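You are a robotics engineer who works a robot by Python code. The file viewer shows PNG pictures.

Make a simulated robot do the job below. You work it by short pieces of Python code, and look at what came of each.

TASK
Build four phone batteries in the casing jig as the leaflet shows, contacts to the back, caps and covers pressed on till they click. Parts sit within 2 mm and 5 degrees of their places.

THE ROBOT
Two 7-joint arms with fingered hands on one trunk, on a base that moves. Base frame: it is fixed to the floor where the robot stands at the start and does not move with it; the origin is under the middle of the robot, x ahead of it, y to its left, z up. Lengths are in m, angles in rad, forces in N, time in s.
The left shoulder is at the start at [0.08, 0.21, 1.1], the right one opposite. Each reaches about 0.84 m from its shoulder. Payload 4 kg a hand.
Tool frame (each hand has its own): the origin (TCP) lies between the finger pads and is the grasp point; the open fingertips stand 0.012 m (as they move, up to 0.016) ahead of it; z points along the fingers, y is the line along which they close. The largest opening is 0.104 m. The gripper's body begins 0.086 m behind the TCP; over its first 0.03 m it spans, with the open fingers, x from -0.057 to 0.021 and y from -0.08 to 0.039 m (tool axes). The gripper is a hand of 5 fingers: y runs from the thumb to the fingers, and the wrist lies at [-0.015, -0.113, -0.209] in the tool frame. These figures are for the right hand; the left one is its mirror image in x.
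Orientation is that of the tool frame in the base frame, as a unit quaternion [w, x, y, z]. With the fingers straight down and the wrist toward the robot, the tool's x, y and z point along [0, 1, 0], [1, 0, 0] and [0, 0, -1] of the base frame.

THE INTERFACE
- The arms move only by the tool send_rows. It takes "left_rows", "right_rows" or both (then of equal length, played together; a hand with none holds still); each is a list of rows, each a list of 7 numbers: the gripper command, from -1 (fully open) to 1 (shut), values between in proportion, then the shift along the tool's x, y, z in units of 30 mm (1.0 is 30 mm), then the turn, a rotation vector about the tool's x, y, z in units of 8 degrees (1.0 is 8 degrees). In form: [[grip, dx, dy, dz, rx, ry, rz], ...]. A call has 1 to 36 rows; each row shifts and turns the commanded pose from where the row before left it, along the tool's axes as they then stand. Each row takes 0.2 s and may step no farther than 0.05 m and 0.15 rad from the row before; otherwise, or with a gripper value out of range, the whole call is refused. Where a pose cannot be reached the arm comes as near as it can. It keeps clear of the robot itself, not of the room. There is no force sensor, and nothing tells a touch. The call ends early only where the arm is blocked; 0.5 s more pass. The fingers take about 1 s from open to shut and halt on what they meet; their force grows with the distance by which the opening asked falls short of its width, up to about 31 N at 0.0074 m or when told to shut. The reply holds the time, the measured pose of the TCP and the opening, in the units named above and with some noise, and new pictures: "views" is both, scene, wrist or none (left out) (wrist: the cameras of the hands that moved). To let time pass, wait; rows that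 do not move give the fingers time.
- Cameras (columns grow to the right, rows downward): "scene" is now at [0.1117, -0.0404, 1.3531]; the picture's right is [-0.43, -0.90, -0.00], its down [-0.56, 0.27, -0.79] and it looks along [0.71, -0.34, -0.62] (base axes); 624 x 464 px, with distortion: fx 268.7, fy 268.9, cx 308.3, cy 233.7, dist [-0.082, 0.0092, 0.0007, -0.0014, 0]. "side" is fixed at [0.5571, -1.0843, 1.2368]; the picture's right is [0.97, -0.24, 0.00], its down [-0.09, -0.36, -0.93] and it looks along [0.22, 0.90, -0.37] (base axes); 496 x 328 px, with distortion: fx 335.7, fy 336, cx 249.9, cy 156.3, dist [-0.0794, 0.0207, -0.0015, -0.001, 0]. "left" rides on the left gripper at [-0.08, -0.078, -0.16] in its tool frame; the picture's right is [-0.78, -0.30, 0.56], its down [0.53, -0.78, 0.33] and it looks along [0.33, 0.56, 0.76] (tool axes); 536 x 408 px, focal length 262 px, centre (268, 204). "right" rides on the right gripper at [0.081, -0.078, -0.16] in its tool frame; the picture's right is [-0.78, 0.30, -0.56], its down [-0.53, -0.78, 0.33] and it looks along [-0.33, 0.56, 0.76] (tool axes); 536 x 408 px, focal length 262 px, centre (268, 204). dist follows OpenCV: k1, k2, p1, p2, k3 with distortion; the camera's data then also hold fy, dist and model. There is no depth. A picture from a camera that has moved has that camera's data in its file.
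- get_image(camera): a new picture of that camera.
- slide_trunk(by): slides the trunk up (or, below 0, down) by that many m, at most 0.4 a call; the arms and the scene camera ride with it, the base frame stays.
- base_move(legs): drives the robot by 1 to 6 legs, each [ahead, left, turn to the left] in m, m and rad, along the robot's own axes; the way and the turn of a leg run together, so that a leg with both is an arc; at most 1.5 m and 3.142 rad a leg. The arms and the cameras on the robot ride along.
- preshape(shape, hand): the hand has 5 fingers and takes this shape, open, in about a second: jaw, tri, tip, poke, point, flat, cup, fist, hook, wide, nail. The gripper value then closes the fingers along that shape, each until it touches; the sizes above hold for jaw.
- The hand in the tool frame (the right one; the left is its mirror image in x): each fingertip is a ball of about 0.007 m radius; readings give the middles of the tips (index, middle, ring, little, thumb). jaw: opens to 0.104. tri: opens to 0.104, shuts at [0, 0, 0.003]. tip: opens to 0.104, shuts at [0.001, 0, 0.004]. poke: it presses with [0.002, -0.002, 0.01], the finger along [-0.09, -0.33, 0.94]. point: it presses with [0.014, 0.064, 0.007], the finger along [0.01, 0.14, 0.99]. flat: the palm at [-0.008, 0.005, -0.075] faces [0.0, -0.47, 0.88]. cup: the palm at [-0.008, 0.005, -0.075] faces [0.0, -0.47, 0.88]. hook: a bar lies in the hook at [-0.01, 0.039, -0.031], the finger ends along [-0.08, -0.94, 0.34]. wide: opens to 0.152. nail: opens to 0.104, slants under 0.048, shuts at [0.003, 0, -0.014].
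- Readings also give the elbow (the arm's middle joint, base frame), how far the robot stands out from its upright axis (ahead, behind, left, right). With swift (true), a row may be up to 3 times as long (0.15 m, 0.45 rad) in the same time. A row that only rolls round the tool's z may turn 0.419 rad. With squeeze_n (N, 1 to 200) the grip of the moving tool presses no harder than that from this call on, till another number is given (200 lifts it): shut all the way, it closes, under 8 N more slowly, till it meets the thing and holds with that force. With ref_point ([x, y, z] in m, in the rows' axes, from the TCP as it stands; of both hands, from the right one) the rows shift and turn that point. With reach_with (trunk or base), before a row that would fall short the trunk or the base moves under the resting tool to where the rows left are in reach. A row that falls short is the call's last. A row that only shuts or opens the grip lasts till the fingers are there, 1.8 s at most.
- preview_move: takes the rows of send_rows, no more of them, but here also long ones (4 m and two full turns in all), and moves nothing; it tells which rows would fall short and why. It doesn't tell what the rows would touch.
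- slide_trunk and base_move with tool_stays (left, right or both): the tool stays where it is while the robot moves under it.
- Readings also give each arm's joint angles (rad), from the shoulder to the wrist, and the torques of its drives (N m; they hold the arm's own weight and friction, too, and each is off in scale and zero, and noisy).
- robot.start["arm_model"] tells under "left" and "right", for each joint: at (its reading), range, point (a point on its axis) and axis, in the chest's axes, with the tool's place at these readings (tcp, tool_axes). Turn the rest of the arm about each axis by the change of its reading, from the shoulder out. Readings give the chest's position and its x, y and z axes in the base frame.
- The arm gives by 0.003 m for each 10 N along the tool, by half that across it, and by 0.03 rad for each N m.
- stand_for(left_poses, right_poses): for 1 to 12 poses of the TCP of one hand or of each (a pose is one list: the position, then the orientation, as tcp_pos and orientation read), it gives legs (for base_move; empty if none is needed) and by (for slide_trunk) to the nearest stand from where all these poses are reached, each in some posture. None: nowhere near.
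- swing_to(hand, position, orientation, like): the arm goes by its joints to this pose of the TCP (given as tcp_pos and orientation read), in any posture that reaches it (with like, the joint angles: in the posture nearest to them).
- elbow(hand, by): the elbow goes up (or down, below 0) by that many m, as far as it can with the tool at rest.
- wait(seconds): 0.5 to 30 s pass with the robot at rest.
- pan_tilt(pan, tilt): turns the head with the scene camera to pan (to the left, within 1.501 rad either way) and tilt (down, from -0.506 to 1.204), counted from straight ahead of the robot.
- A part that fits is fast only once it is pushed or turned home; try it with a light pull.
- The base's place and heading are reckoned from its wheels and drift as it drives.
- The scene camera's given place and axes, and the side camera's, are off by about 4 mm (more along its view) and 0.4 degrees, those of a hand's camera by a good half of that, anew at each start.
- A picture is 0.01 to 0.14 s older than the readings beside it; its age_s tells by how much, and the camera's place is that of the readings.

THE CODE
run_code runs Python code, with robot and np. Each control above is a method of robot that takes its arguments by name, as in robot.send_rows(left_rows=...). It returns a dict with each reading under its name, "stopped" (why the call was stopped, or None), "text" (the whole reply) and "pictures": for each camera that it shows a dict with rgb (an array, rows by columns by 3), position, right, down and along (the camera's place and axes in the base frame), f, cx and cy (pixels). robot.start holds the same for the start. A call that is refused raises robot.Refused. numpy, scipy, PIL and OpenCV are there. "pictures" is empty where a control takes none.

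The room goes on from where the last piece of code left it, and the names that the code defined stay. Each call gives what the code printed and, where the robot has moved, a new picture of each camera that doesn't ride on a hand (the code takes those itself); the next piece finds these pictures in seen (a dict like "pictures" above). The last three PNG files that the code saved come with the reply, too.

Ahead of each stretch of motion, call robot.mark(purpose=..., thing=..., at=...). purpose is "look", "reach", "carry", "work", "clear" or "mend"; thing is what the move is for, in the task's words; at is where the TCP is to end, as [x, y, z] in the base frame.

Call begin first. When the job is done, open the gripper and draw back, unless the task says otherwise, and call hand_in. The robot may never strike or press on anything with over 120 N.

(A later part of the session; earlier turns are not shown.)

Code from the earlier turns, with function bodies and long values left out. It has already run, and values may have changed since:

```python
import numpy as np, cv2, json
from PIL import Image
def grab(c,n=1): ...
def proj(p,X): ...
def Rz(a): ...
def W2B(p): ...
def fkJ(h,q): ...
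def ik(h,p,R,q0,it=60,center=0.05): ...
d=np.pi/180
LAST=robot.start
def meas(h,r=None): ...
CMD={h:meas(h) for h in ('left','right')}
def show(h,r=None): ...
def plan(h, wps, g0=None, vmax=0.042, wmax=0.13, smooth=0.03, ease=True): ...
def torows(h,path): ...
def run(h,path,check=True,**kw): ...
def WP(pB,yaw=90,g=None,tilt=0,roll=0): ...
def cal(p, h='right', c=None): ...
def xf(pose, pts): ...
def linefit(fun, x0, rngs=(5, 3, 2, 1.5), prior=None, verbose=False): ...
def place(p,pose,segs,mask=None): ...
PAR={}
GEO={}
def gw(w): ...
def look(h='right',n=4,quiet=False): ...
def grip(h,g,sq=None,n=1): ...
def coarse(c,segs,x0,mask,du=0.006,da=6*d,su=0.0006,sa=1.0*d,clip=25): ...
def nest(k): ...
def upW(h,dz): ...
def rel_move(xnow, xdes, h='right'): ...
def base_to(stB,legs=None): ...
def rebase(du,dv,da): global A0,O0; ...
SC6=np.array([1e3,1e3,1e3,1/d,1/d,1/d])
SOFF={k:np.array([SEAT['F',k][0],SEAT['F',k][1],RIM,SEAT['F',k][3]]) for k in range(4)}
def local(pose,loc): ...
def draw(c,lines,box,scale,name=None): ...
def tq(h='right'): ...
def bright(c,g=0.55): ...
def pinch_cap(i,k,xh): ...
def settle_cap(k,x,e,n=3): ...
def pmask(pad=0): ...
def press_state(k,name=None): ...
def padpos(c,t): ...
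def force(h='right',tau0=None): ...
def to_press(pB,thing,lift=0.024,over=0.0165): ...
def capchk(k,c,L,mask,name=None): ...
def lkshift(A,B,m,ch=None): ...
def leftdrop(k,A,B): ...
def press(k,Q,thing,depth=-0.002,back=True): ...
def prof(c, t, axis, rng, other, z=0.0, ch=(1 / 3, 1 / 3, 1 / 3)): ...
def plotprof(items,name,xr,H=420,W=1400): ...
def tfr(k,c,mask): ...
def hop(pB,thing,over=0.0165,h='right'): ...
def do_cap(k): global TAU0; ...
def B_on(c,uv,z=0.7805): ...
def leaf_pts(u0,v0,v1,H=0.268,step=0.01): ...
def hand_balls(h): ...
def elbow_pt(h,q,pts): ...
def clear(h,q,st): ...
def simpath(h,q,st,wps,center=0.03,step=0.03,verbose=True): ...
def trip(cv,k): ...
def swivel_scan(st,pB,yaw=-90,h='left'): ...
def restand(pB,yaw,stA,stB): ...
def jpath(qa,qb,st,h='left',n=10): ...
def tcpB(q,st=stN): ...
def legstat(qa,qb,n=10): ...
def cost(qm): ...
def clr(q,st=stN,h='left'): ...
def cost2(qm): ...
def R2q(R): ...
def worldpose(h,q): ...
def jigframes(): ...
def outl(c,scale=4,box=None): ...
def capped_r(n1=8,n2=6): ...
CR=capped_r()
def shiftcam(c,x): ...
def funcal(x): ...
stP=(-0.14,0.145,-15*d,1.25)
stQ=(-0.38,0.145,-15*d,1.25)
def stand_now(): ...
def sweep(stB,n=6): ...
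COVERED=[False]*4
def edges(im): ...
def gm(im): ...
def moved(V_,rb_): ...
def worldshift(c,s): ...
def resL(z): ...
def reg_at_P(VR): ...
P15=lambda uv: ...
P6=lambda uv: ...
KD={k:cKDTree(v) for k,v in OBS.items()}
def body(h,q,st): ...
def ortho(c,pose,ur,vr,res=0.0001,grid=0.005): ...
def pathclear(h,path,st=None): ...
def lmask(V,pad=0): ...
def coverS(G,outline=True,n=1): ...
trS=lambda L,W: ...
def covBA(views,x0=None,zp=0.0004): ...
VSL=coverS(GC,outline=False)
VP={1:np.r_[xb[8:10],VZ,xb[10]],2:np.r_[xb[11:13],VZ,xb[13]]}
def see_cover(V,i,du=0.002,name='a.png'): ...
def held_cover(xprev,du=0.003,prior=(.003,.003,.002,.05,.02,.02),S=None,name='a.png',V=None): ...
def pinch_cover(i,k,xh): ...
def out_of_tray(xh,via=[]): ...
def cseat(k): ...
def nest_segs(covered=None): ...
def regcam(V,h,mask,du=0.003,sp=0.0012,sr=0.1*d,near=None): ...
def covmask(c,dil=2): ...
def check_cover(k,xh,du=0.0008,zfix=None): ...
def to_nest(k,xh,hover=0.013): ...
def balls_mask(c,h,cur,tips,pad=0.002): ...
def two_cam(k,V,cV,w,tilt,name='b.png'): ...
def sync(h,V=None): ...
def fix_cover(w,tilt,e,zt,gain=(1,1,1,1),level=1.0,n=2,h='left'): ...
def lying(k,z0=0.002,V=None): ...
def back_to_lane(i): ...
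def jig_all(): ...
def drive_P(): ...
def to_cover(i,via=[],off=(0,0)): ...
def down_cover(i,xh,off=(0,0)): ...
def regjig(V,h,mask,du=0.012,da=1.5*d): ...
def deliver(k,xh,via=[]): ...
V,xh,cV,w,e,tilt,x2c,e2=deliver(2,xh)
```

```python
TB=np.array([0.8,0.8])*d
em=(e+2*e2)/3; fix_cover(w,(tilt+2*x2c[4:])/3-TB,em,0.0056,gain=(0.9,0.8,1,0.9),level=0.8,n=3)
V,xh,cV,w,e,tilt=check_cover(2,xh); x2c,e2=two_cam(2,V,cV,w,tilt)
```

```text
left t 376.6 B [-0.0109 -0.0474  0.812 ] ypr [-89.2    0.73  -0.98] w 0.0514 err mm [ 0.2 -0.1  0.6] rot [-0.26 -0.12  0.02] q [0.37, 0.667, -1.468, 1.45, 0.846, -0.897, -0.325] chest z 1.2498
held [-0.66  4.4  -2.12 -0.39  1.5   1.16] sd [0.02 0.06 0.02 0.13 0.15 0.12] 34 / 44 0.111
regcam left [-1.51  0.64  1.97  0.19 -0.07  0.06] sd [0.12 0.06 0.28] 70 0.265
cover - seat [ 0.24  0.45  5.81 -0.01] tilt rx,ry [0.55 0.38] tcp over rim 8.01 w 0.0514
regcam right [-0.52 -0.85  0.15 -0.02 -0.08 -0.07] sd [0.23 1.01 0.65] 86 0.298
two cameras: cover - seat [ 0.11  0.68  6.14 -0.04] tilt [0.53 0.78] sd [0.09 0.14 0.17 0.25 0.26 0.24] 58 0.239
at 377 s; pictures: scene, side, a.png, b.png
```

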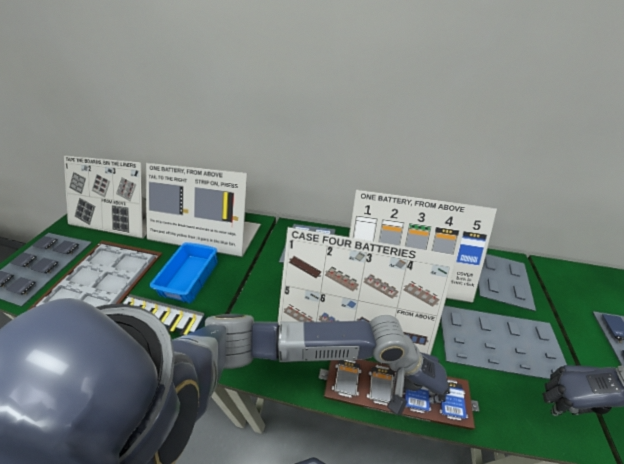

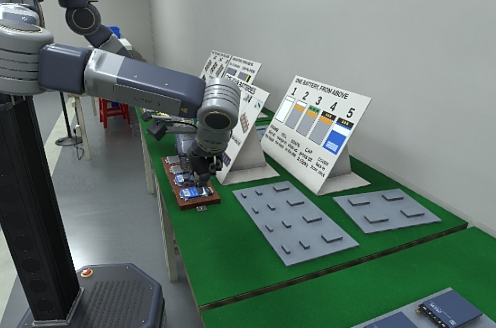

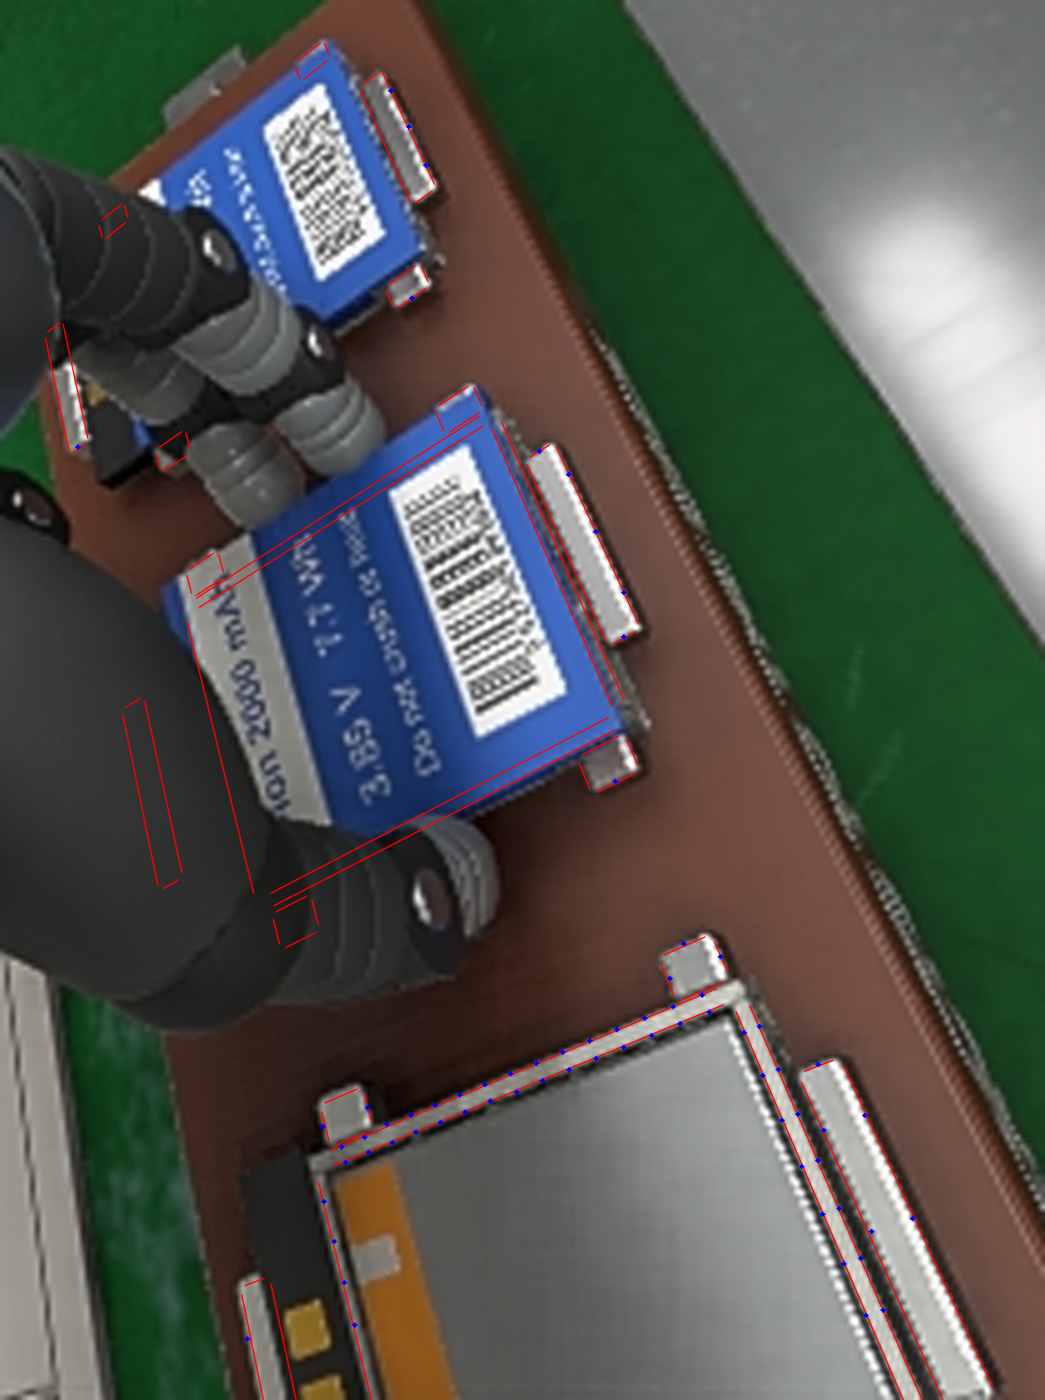

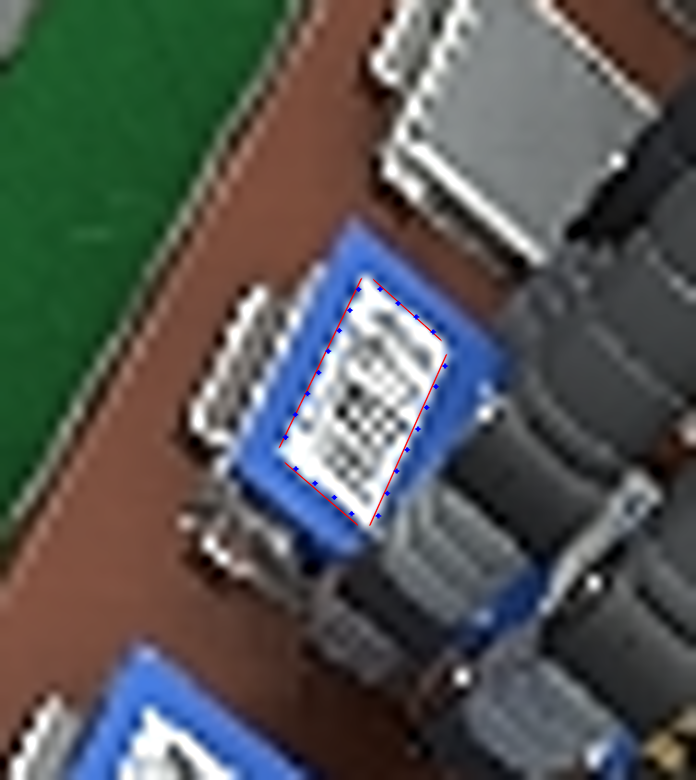

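```python
EB=np.array([0,0.00018,0,0])
def final_down(k,w,e,e2,tilt,xh):
    em=(e+2*e2)/3-EB; fix_cover(w,tilt,em,0.0037,gain=(0.6,0.7,1,0),level=0,n=2); tq('left')
    V,xh,cV,w,e,tilt=check_cover(k,xh); x2c,e2=two_cam(k,V,cV,w,tilt); em=(e+2*e2)/3-EB; print('mean',(em*SC6[:4]).round(2)); return V,xh,cV,w,e,tilt,x2c,e2,em
def let_go(k):
    robot.mark(purpose='clear',thing='cover on frame %d'%(k+1),at=(CMD['left'][0]+[0,0,0.02]).tolist())
    grip('left',gw(0.064)); V,cV,x=lying(k); return two_cam(k,V,cV,x[:4],x[4:])
V,xh,cV,w,e,tilt,x2c,e2,em=final_down(2,w,e,e2,tilt,xh)
if abs(em[1])<0.00036 and -0.0008<em[0]<0.0004: let_go(2)
```

```text
left t 377.3 B [-0.01   -0.0468  0.8082] ypr [-89.31   0.72  -1.09] w 0.0514 err mm [ 1.2  0.8 -0.9] rot [-0.37 -0.11 -0.09] q [0.368, 0.672, -1.478, 1.44, 0.853, -0.883, -0.325] chest z 1.2502
torques [-1.18, 8.54, 2.02, 5.97, 0.22, 0.77, -0.3] tips [[-9.0, 29.8, 3.9], [0.1, -37.2, 3.4]]
held [-0.59  4.36 -2.12 -0.42  1.52  1.39] sd [0.02 0.06 0.02 0.12 0.13 0.11] 34 / 44 0.096
regcam left [-1.36  1.28  1.15  0.12 -0.03  0.12] sd [0.1  0.05 0.24] 69 0.235
cover - seat [ 0.43  0.11  3.11 -0.06] tilt rx,ry [0.55 0.6 ] tcp over rim 5.32 w 0.0514
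regcam right [-0.53 -0.89  0.06  0.   -0.07 -0.04] sd [0.19 0.84 0.53] 81 0.248
two cameras: cover - seat [ 0.23  0.4   3.57 -0.08] tilt [0.54 1.05] sd [0.06 0.09 0.11 0.17 0.18 0.16] 58 0.162
mean [ 0.3   0.12  3.42 -0.07]
left t 378.6 B [-0.01   -0.0467  0.8082] ypr [-89.31   0.72  -1.09] w 0.0654 err mm [ 1.2  0.9 -0.9] rot [-0.37 -0.11 -0.09] q [0.368, 0.672, -1.478, 1.44, 0.852, -0.883, -0.325] chest z 1.2502
regcam left [-1.29  1.3   1.02  0.11 -0.04  0.06] sd [0.13 0.06 0.34] 66 0.247
lying [ -9.65 -44.08 804.39  -0.1    0.71   0.57] sd [0.03 0.08 0.03 0.16 0.21 0.15] 34 / 44 0.124
at nominal height: cover - seat [ 0.4  -0.11  1.99 -0.37] tilt [0.71 0.57]
regcam right [-0.51 -0.69 -0.   -0.   -0.08 -0.04] sd [0.21 0.93 0.58] 81 0.259
two cameras: cover - seat [ 0.3   0.12  2.26 -0.32] tilt [0.75 1.  ] sd [0.05 0.08 0.09 0.16 0.17 0.15] 58 0.155
at 379 s; pictures: scene, side, a.png, b.png
```

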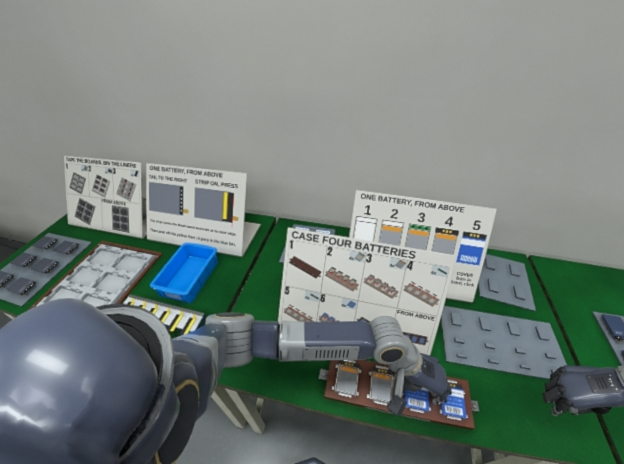

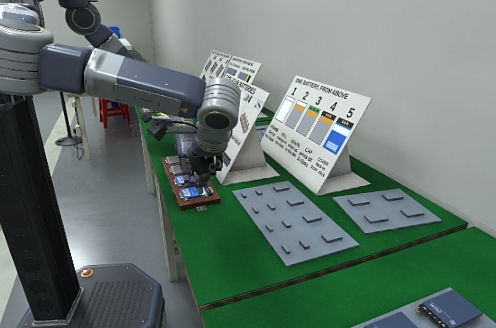

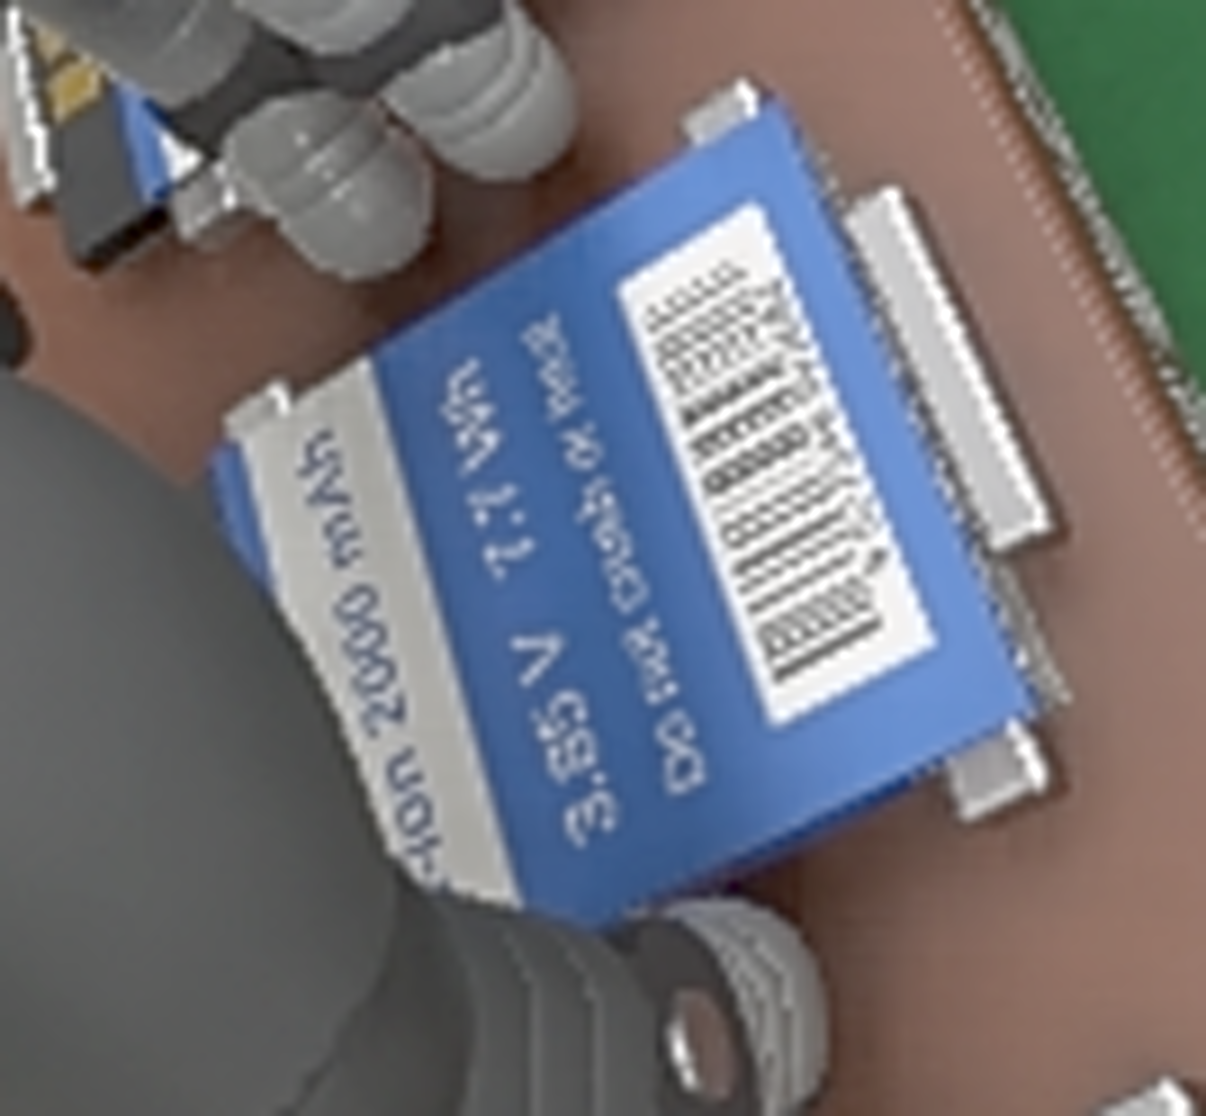

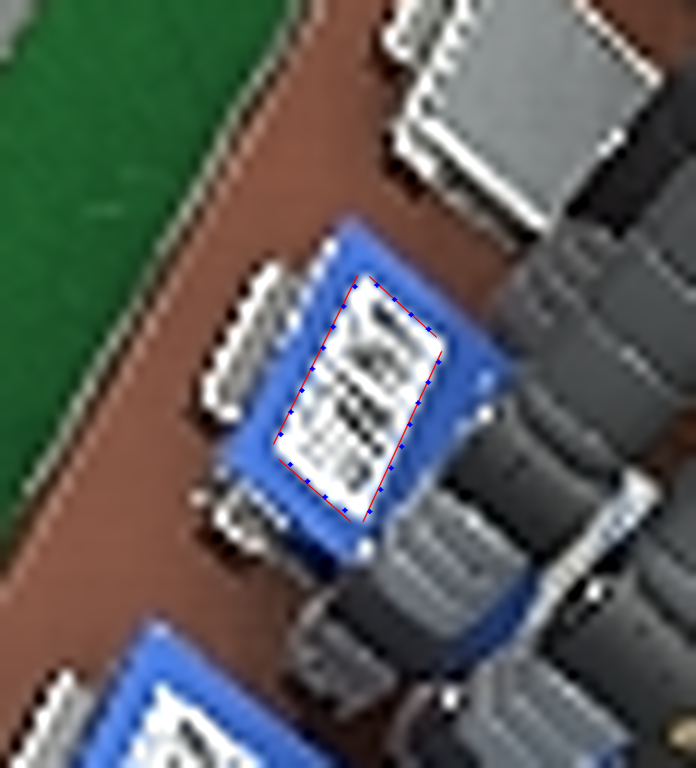

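```python
COVERED[2]=True; back_to_lane(3); drive_P()
t=local(VP[3],[-0.004,0,0]); yw=-90+t[3]/d+0.6
path=plan('left',[WP([0.40,0.365,0.836],yw,roll=-0.6),WP([0.485,0.366,0.828],yw,roll=-0.6),WP([t[0],t[1]-0.001,t[2]+0.018],yw,roll=-0.6)],smooth=0.015,vmax=0.036)
cl=pathclear('left',path); print(robot.preview_move(left_rows=torows('left',path+[(path[-1][0]-[0,0,0.017],path[-1][1],path[-1][2])]))['text'])
```

```text
clearance 0.047 ('hand', 'L1') joint margin 0.08 end q [ 1.51  1.1  -1.68  1.2   1.83 -1.35 -1.7 ]
left t 383.2 B [0.0939 0.4457 0.843 ] ypr [-89.2    0.09  -0.35] w 0.0655 err mm [-1.1 -0.3  3. ] rot [ 0.15 -0.09 -0.2 ] q [1.517, 1.122, -1.698, 1.211, 1.857, -1.33, -1.696] chest z 1.2522
(np.float64(0.04), 'hand', 'L1', 'left', np.float64(0.17))
left t 385.7 B [0.3285 0.4512 0.8429] ypr [-88.86   0.08  -0.47] w 0.0655 err mm [-1.1 -0.3  3. ] rot [ 0.15 -0.09 -0.2 ] q [1.518, 1.122, -1.7, 1.211, 1.857, -1.33, -1.696] chest z 1.2508
right t 385.7 B [ 0.211  -0.3002  0.8995] ypr [90.34 -0.13 -0.22] w 0.0002 err mm [0.6 2.2 0.9] rot [ 0.07 -0.17  0.01] q [1.04, 1.367, -1.794, 1.028, 2.136, -1.473, -1.943] chest z 1.2508
base B [-0.142  0.151  0.   ] -14.623498356970488
bench shift [-1.82 -2.5   1.21] turn -0.12 76 0.184
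385.7 [-0.1414  0.1533 -0.2532  1.2508]
left t 385.7 B [0.3289 0.4541 0.8429] ypr [-88.74   0.08  -0.47] w 0.0655 err mm [0. 0. 0.] rot [0. 0. 0.] q [1.518, 1.122, -1.7, 1.211, 1.857, -1.33, -1.696] chest z 1.2508
clearance 0.009 ('wrist', 'L3') joint margin 0.23 end q [ 0.71  1.14 -1.39  0.27  1.95 -1.35 -1.89]
every row is in reach
left fingertips at the last pose, as now bent (base frame): [[1.032, 0.268, 0.793], [1.048, 0.271, 0.792], [1.056, 0.32, 0.853], [1.068, 0.324, 0.859], [1.026, 0.348, 0.793]]
at 386 s; pictures: scene, side
```

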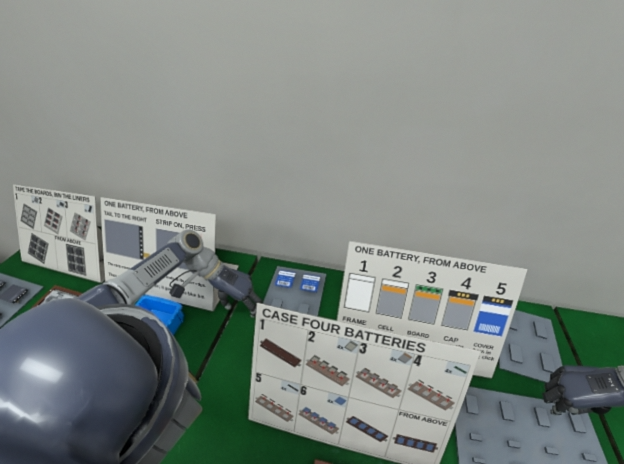

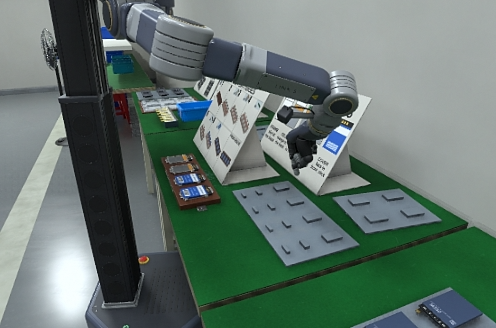

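```python
Sc=grab('scene',10); Sd=grab('side',8)
def drum(h,q=None,hl=0.043,r=0.033):
    q=np.array(LAST[h+'_joint angles']) if q is None else q; C=np.array(LAST['chest axes']).T; cp=np.array(LAST['chest position']); p,R,J,pts=fkJ(h,q)
    ax=J[3:,5]; a=np.cross(ax,[0,0,1.]); a/=np.linalg.norm(a); b=np.cross(ax,a); s=np.linspace(0,2*np.pi,25)[:,None]
    return [cp+(pts[5]+e*hl*ax+r*(np.cos(s)*a+np.sin(s)*b))@C.T for e in (1,-1)]
ims=[]
for c,h,sc in ((Sc,'left',10),(Sd,'right',10)):
    D=drum(h); u=proj(c,np.vstack(D)).mean(0).astype(int); box=(u[0]-38,u[1]-38,u[0]+38,u[1]+38); im=draw(bright(c,0.8),[],box,sc).copy()
    for ring in D: cv2.polylines(im,[np.round((proj(c,ring)-box[:2]+0.5)*sc).astype(np.int32)],False,(255,0,0),1)
    ims.append(im)
Image.fromarray(np.hstack(ims)).save('a.png')
print('l3 corner',B_on(Sc,(213.6,306.8)))
q=np.array(LAST['left_joint angles']); C=np.array(LAST['chest axes']).T; cp=np.array(LAST['chest position']); dp=C.T@(meas('left')[0]-cp)-fkJ('left',q)[0]; print(dp)
for p,R,g in path+[(path[-1][0]-[0,0,0.016],path[-1][1],0)]:
    q=ik('left',C.T@(p-cp)-dp,C.T@R,q,it=12,center=0.005)[0]; P=W2B(np.vstack(drum('left',q,0.046,0.034))+C@dp); print(W2B(p).round(3),'drum max v %.3f max u %.3f gap %.3f'%(P[:,1].max(),P[:,0].max(),KD['L3'].query(P)[0].min()),clear('left',q,stand_now()))
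```

```text
l3 corner [0.354 0.563 0.78 ]
[ 0.00101432 -0.00134064  0.00022416]
[0.34  0.44  0.842] drum max v 0.613 max u 0.390 gap 0.074 (np.float64(0.054), 'hand', 'L3')
[0.36  0.416 0.84 ] drum max v 0.589 max u 0.408 gap 0.055 (np.float64(0.048), 'hand', 'L3')
[0.379 0.391 0.838] drum max v 0.564 max u 0.425 gap 0.041 (np.float64(0.041), 'wrist', 'L3')
[0.401 0.369 0.836] drum max v 0.542 max u 0.444 gap 0.038 (np.float64(0.039), 'wrist', 'L3')
[0.43  0.365 0.833] drum max v 0.539 max u 0.476 gap 0.027 (np.float64(0.025), 'wrist', 'L3')
[0.462 0.366 0.83 ] drum max v 0.539 max u 0.511 gap 0.019 (np.float64(0.016), 'wrist', 'L3')
[0.488 0.372 0.822] drum max v 0.545 max u 0.543 gap 0.015 (np.float64(0.012), 'wrist', 'L3')
[0.495 0.38  0.813] drum max v 0.553 max u 0.553 gap 0.013 (np.float64(0.009), 'wrist', 'L3')
[0.495 0.38  0.797] drum max v 0.553 max u 0.555 gap 0.017 (np.float64(0.012), 'fore', 'L3')
at 386 s; pictures: a.png
```

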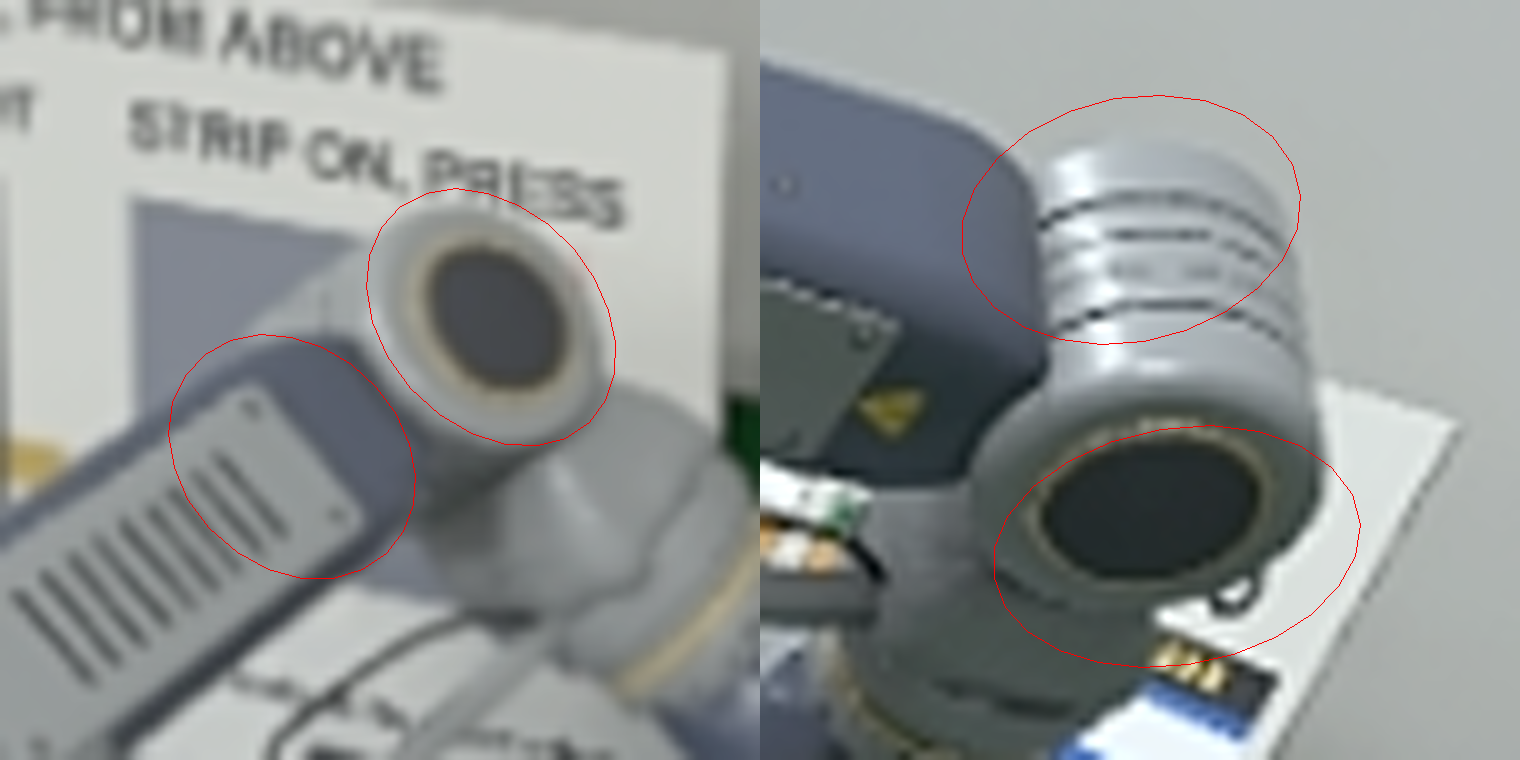

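```python
run('left',path); V=look('left',8); sync('left',V); xh=see_cover(V,3,du=0.004)[0]; tq('left')
```

```text
left t 388.3 B [0.497  0.3816 0.814 ] ypr [-87.14  -0.06  -0.68] w 0.0655 err mm [1.8 1.2 0.7] rot [-0.09  0.06  0.1 ] q [0.709, 1.148, -1.412, 0.264, 1.976, -1.356, -1.897] chest z 1.2514
cam tcp [0.4952 0.3823 0.8127] [-87.22  -0.05  -0.75] minus read [-1.82  0.68 -1.33] minus cmd [-0.04  1.92 -0.67] tips [[-0.0092, 0.0383, 0.0039], [0.0079, 0.0389, 0.0048]] [0.0, -0.0397, 0.0029]
in hand [  2.82  -1.25 -18.8   -0.63   0.72  -0.08] sd [0.05 0.05 0.1  0.05 0.05 0.05] 66 / 82 0.035
   by reading [  3.12  -0.35 -18.    -0.65   0.72  -0.05]
torques [-0.87, 15.91, 0.14, 3.16, 0.82, -0.27, -0.24] tips [[-9.2, 38.3, 3.9], [0.0, -39.7, 2.9]]
at 388 s; pictures: scene, side, a.png
```

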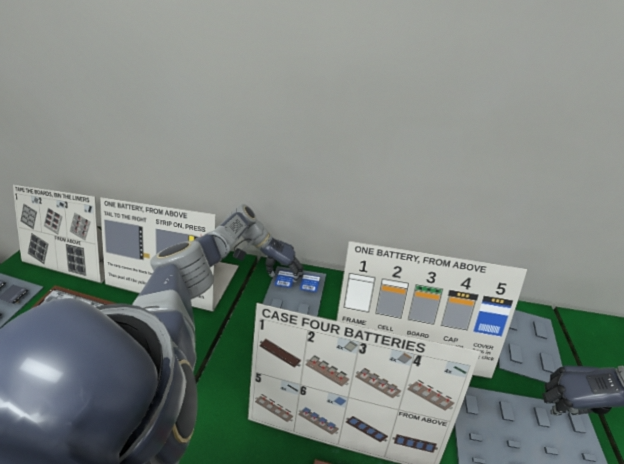

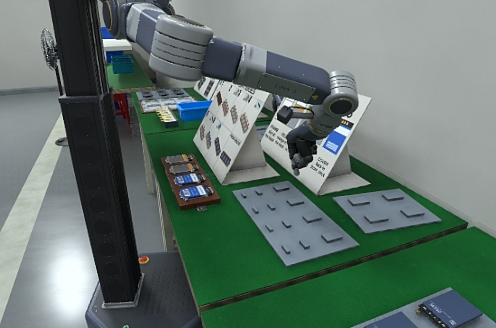

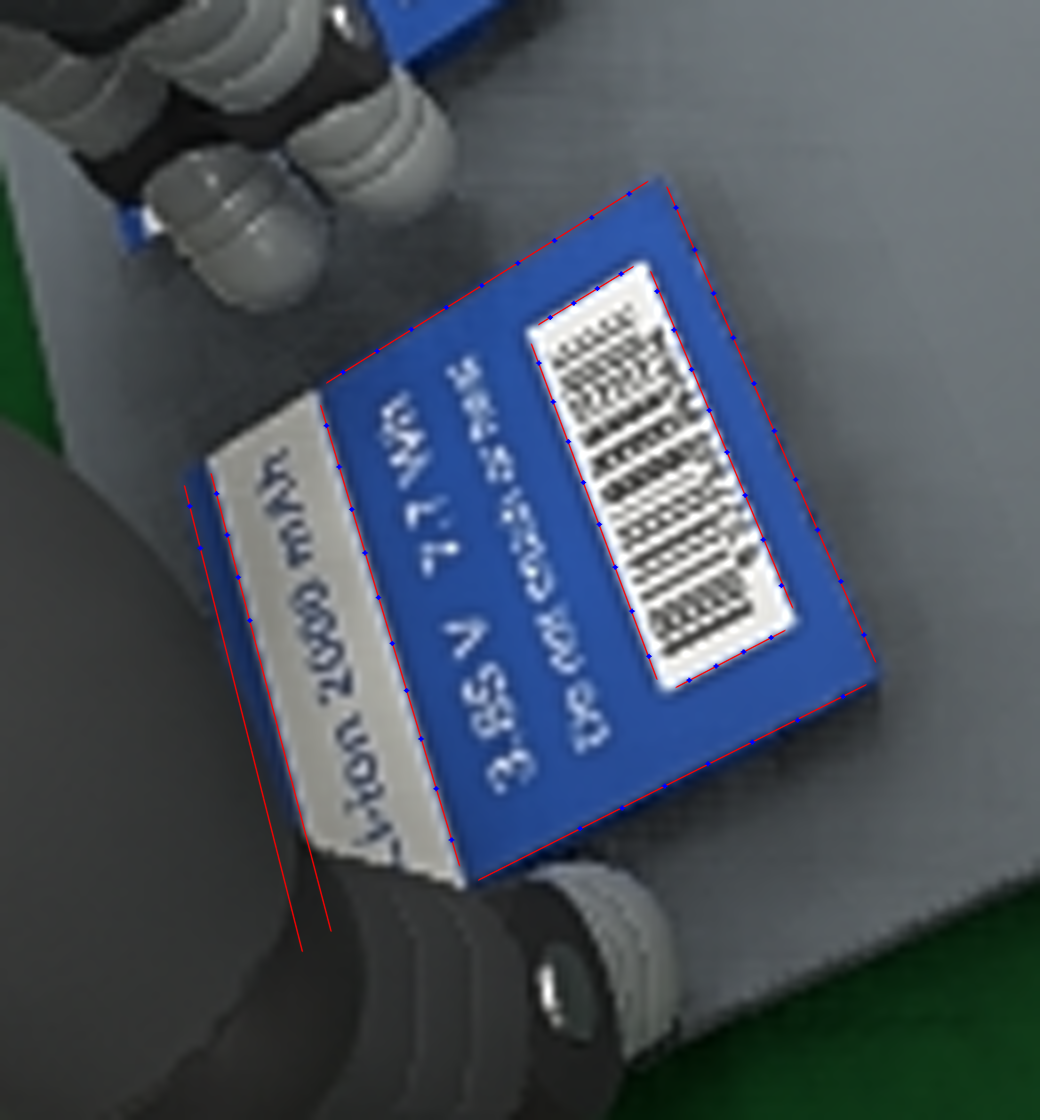

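```python
xh=down_cover(3,xh,off=(-0.003,0.0005))
if -0.0028<xh[2]<-0.0012: xh=pinch_cover(3,1,xh)
```

```text
left t 389.5 B [0.4982 0.3787 0.798 ] ypr [-87.14  -0.06  -0.68] w 0.0658 err mm [ 2.1 -1.2  1.3] rot [-0.09  0.08  0.08] q [0.641, 1.133, -1.384, 0.147, 1.984, -1.356, -1.963] chest z 1.2514
torques [-1.13, 14.97, -0.79, 2.95, 0.6, -0.28, -0.24] tips [[-9.2, 38.3, 3.9], [0.0, -39.7, 2.9]]
cam tcp [0.4955 0.3795 0.7988] [-87.13  -0.02  -0.78] minus read [-2.61  0.79  0.85] minus cmd [-0.48 -0.46  2.19] tips [[-0.0092, 0.0383, 0.0039], [0.0077, 0.0394, 0.0036]] [0.0, -0.0397, 0.0029]
in hand [ 2.88  1.2  -2.86 -0.7   0.71 -0.06] sd [0.05 0.05 0.1  0.06 0.05 0.05] 59 / 82 0.079
   by reading [ 2.52  2.31 -3.05 -0.7   0.74 -0.04]
at 390 s; pictures: scene, side, a.png
```

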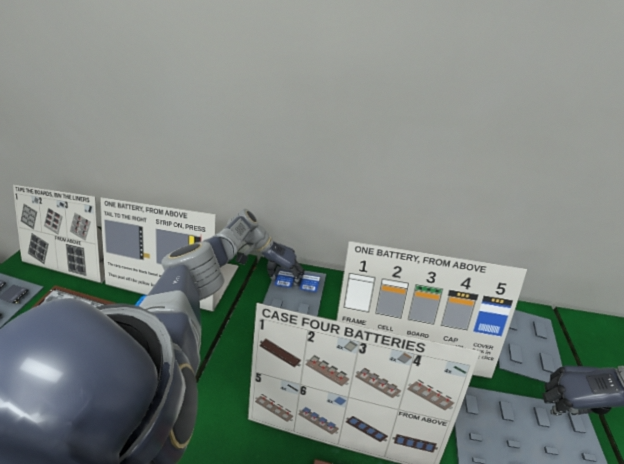

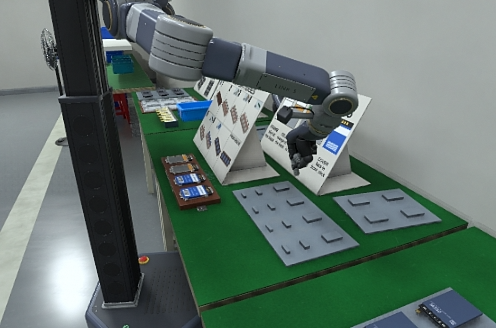

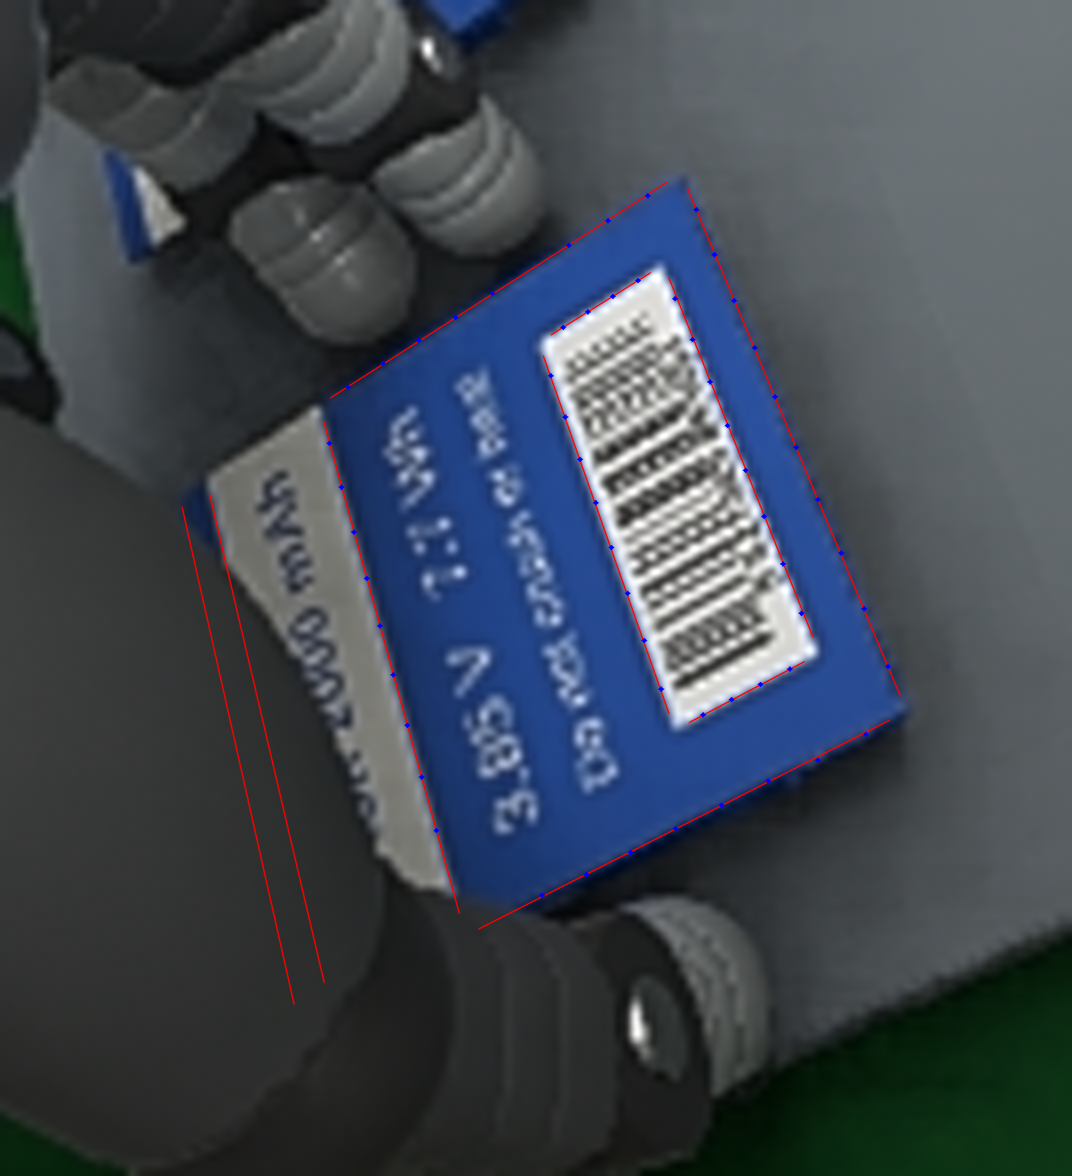

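```python
xh=pinch_cover(3,1,xh)
```

```text
left t 390.8 B [0.4964 0.3806 0.7977] ypr [-87.25  -0.15  -0.33] w 0.0532 err mm [0.4 0.6 1. ] rot [ 0.26  0.18 -0.04] q [0.639, 1.134, -1.388, 0.145, 1.983, -1.356, -1.962] chest z 1.2514
torques [-1.53, 15.03, -0.41, 2.68, 0.73, -0.27, -0.31] tips [[-9.3, 32.3, 3.4], [0.4, -37.3, 2.7]]
held [ 2.9   3.24 -2.95  0.73  0.19 -0.42] sd [0.13 0.18 0.26 0.12 0.26 0.23] 49 / 82 0.075
left t 391.9 B [0.4945 0.378  0.8081] ypr [-87.25  -0.16  -0.45] w 0.0515 err mm [-1.5 -2.  -0.6] rot [ 0.15  0.19 -0.04] q [0.702, 1.136, -1.398, 0.262, 1.958, -1.346, -1.897] chest z 1.2514
torques [-0.54, 15.76, 0.12, 3.11, 0.76, -0.25, -0.25] tips [[-8.7, 31.0, 4.5], [0.4, -37.3, 2.7]]
held [ 2.95  3.22 -3.23  0.8   0.27 -0.08] sd [0.13 0.18 0.26 0.12 0.26 0.23] 48 / 82 0.073
at 392 s; pictures: scene, side, a.png
```

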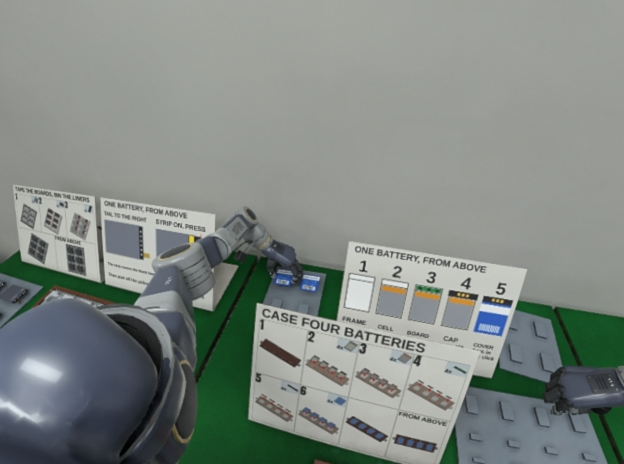

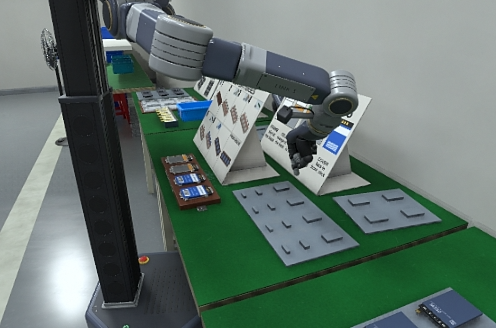

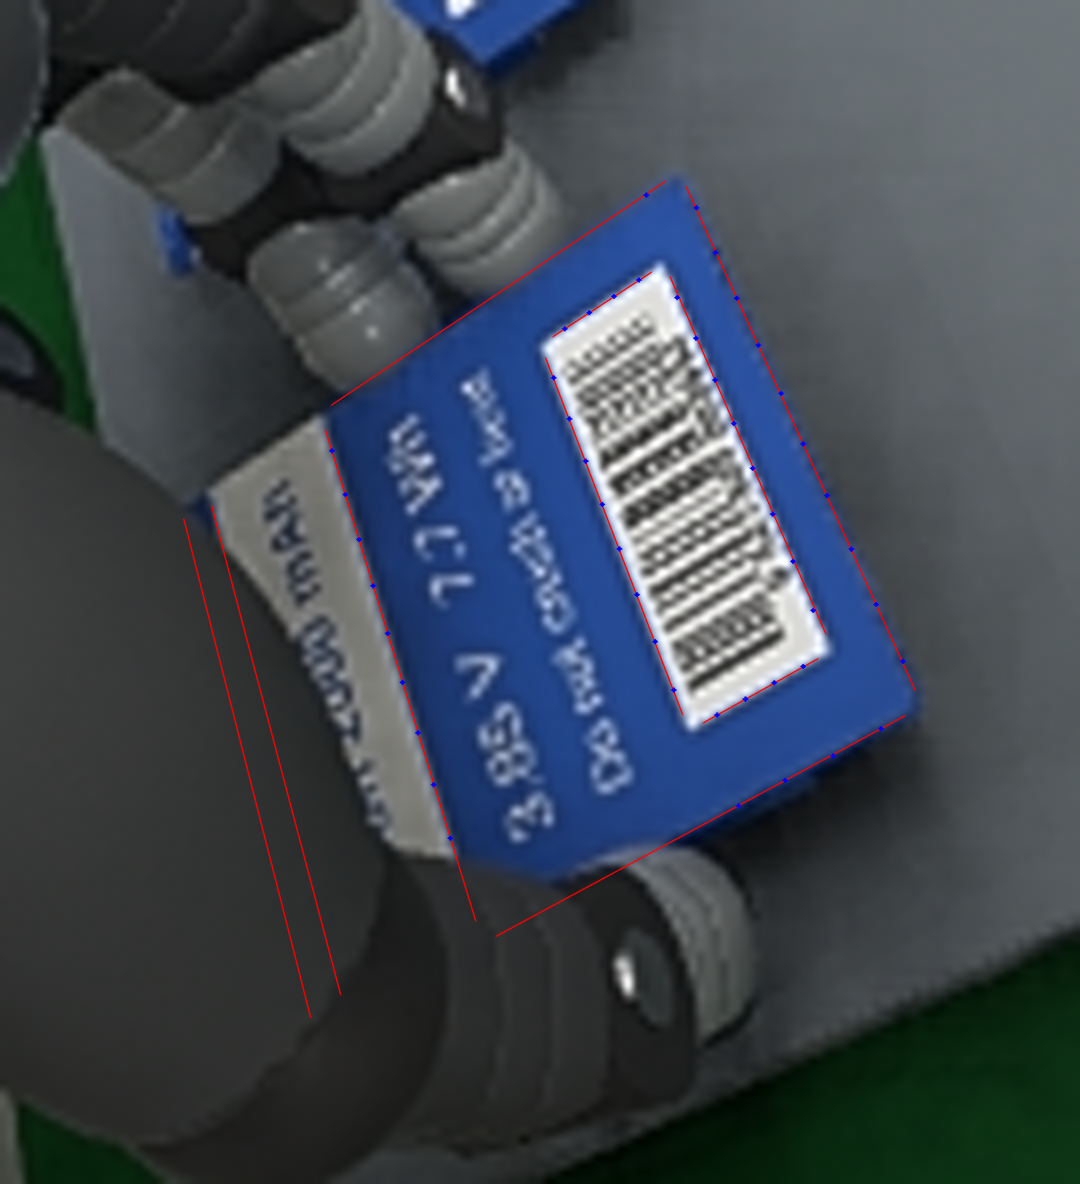

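```python
def out_of_tray(xh,via=[]):
    path=plan('left',(via or [upW('left',0.012)])+[WP([0.335,0.447,0.826],-90,roll=-0.5)],smooth=0.015,vmax=0.028)
    assert pathclear('left',path)>0.007; run('left',path)
    V,x,i=held_cover(xh,du=0.001,name=None); assert i['n']>=30 and LAST['left_gripper_width']>0.049 and x[2]>xh[2]-0.0005,'hold'
    s=sweep(stQ); print(s); assert s[0]>0.015
    base_to(stQ); V,x,i=held_cover(x,du=0.001); assert i['n']>=30 and LAST['left_gripper_width']>0.049 and x[2]>xh[2]-0.0005,'hold'
    VR=look('right',6,quiet=True); rb,inf=regjig(VR,'right',pmask(2)); rebase(*rb); print(LAST['time'],np.round(stand_now(),4)); show('left')
    return V,x
def deliver(k,xh,via=[]):
    V,xh=out_of_tray(xh,via); sync('left',V); xh[2]=-0.002
    V,xh,i=held_cover(xh,du=0.0006,prior=(.002,.002,.00003,.03,.004,.004),S=VSL,name=None)
    to_nest(k,np.r_[xh[:4],0.6*d,0.2*d]+[0.001,0,0,0,0,0],hover=0.0125); V,xh,cV,w,e,tilt=check_cover(k,xh); sync('left',V); x2c,e2=two_cam(k,V,cV,w,tilt)
    return V,xh,cV,w,e,tilt,x2c,e2
V,xh,cV,w,e,tilt,x2c,e2=deliver(1,xh,[WP([0.487,0.367,0.822],-87.5,roll=-0.6),WP([0.40,0.367,0.826],-88,roll=-0.6)])
```

```text
clearance 0.012 ('wrist', 'L3') joint margin 0.37 end q [ 1.48  1.02 -1.59  1.15  1.73 -1.39 -1.72]
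left t 394.3 B [0.3339 0.4451 0.8256] ypr [-90.01  -0.01  -0.11] w 0.0516 err mm [-1.1 -1.9 -0.4] rot [ 0.39  0.01 -0.01] q [1.48, 1.084, -1.693, 1.175, 1.826, -1.321, -1.716] chest z 1.2508
held [ 2.58  3.77 -2.32  0.97  0.76  0.29] sd [0.14 0.19 0.28 0.14 0.27 0.23] 48 / 82 0.081
(np.float64(0.035), 'hand', 'L1', 'left', np.float64(0.83))
left t 396.7 B [0.0998 0.4319 0.8269] ypr [-90.24  -0.13  -0.22] w 0.0516 err mm [-1.2 -1.9 -0.4] rot [ 0.39  0.01 -0.01] q [1.48, 1.084, -1.693, 1.175, 1.826, -1.321, -1.716] chest z 1.2496
right t 396.7 B [-0.0243 -0.3102  0.8997] ypr [90.11 -0.23  0.02] w 0.0002 err mm [1.8 1.7 0.1] rot [ 0.07 -0.18  0.01] q [1.04, 1.368, -1.792, 1.026, 2.136, -1.475, -1.943] chest z 1.2496
base B [-0.377  0.139  0.   ] -14.966480475029446
held [ 2.49  3.93 -2.14  1.05  0.9   0.49] sd [0.13 0.18 0.26 0.12 0.25 0.22] 48 / 82 0.068
right jig shift [ 4.05  2.96 -1.2 ] turn 0.26 238 / 272 0.242
396.7 [-0.3806  0.1379 -0.2658  1.2496]
left t 396.7 B [0.0976 0.4285 0.8269] ypr [-90.5   -0.13  -0.22] w 0.0516 err mm [-1.2 -1.9 -0.4] rot [ 0.39  0.   -0.01] q [1.48, 1.084, -1.693, 1.175, 1.826, -1.321, -1.716] chest z 1.2496
held [ 2.46  4.04 -2.01  1.08  1.    0.76] sd [0.02 0.06 0.02 0.11 0.12 0.12] 33 / 44 0.101
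clearance 0.037 ('hand', 'L1') joint margin 0.07 end q [ 0.81  0.67 -1.71  1.65  0.96 -0.95 -0.5 ]
left t 401.0 B [-0.0113  0.0351  0.816 ] ypr [-90.61  -0.02  -0.34] w 0.0512 err mm [ 0.7 -1.1 -0.9] rot [0.26 0.22 0.19] q [0.803, 0.674, -1.707, 1.644, 0.958, -0.949, -0.496] chest z 1.2506
held [ 2.59  4.15 -2.01  1.17  1.18  1.01] sd [0.03 0.07 0.02 0.14 0.15 0.13] 32 / 44 0.11
regcam left [-1.81  1.19  0.88  0.   -0.33  0.04] sd [0.04 0.02 0.11] 101 0.134
cover - seat [ 2.22 -1.72 10.39  0.17] tilt rx,ry [1.07 0.98] tcp over rim 12.41 w 0.0512
regcam right [-1.03 -2.65  0.    0.03  0.01 -0.1 ] sd [0.38 1.3  0.75] 60 0.318
two cameras: cover - seat [ 2.   -1.45 10.84  0.18] tilt [1.13 1.32] sd [0.06 0.1  0.12 0.2  0.19 0.18] 51 0.168
at 401 s; pictures: scene, side, a.png, b.png
```

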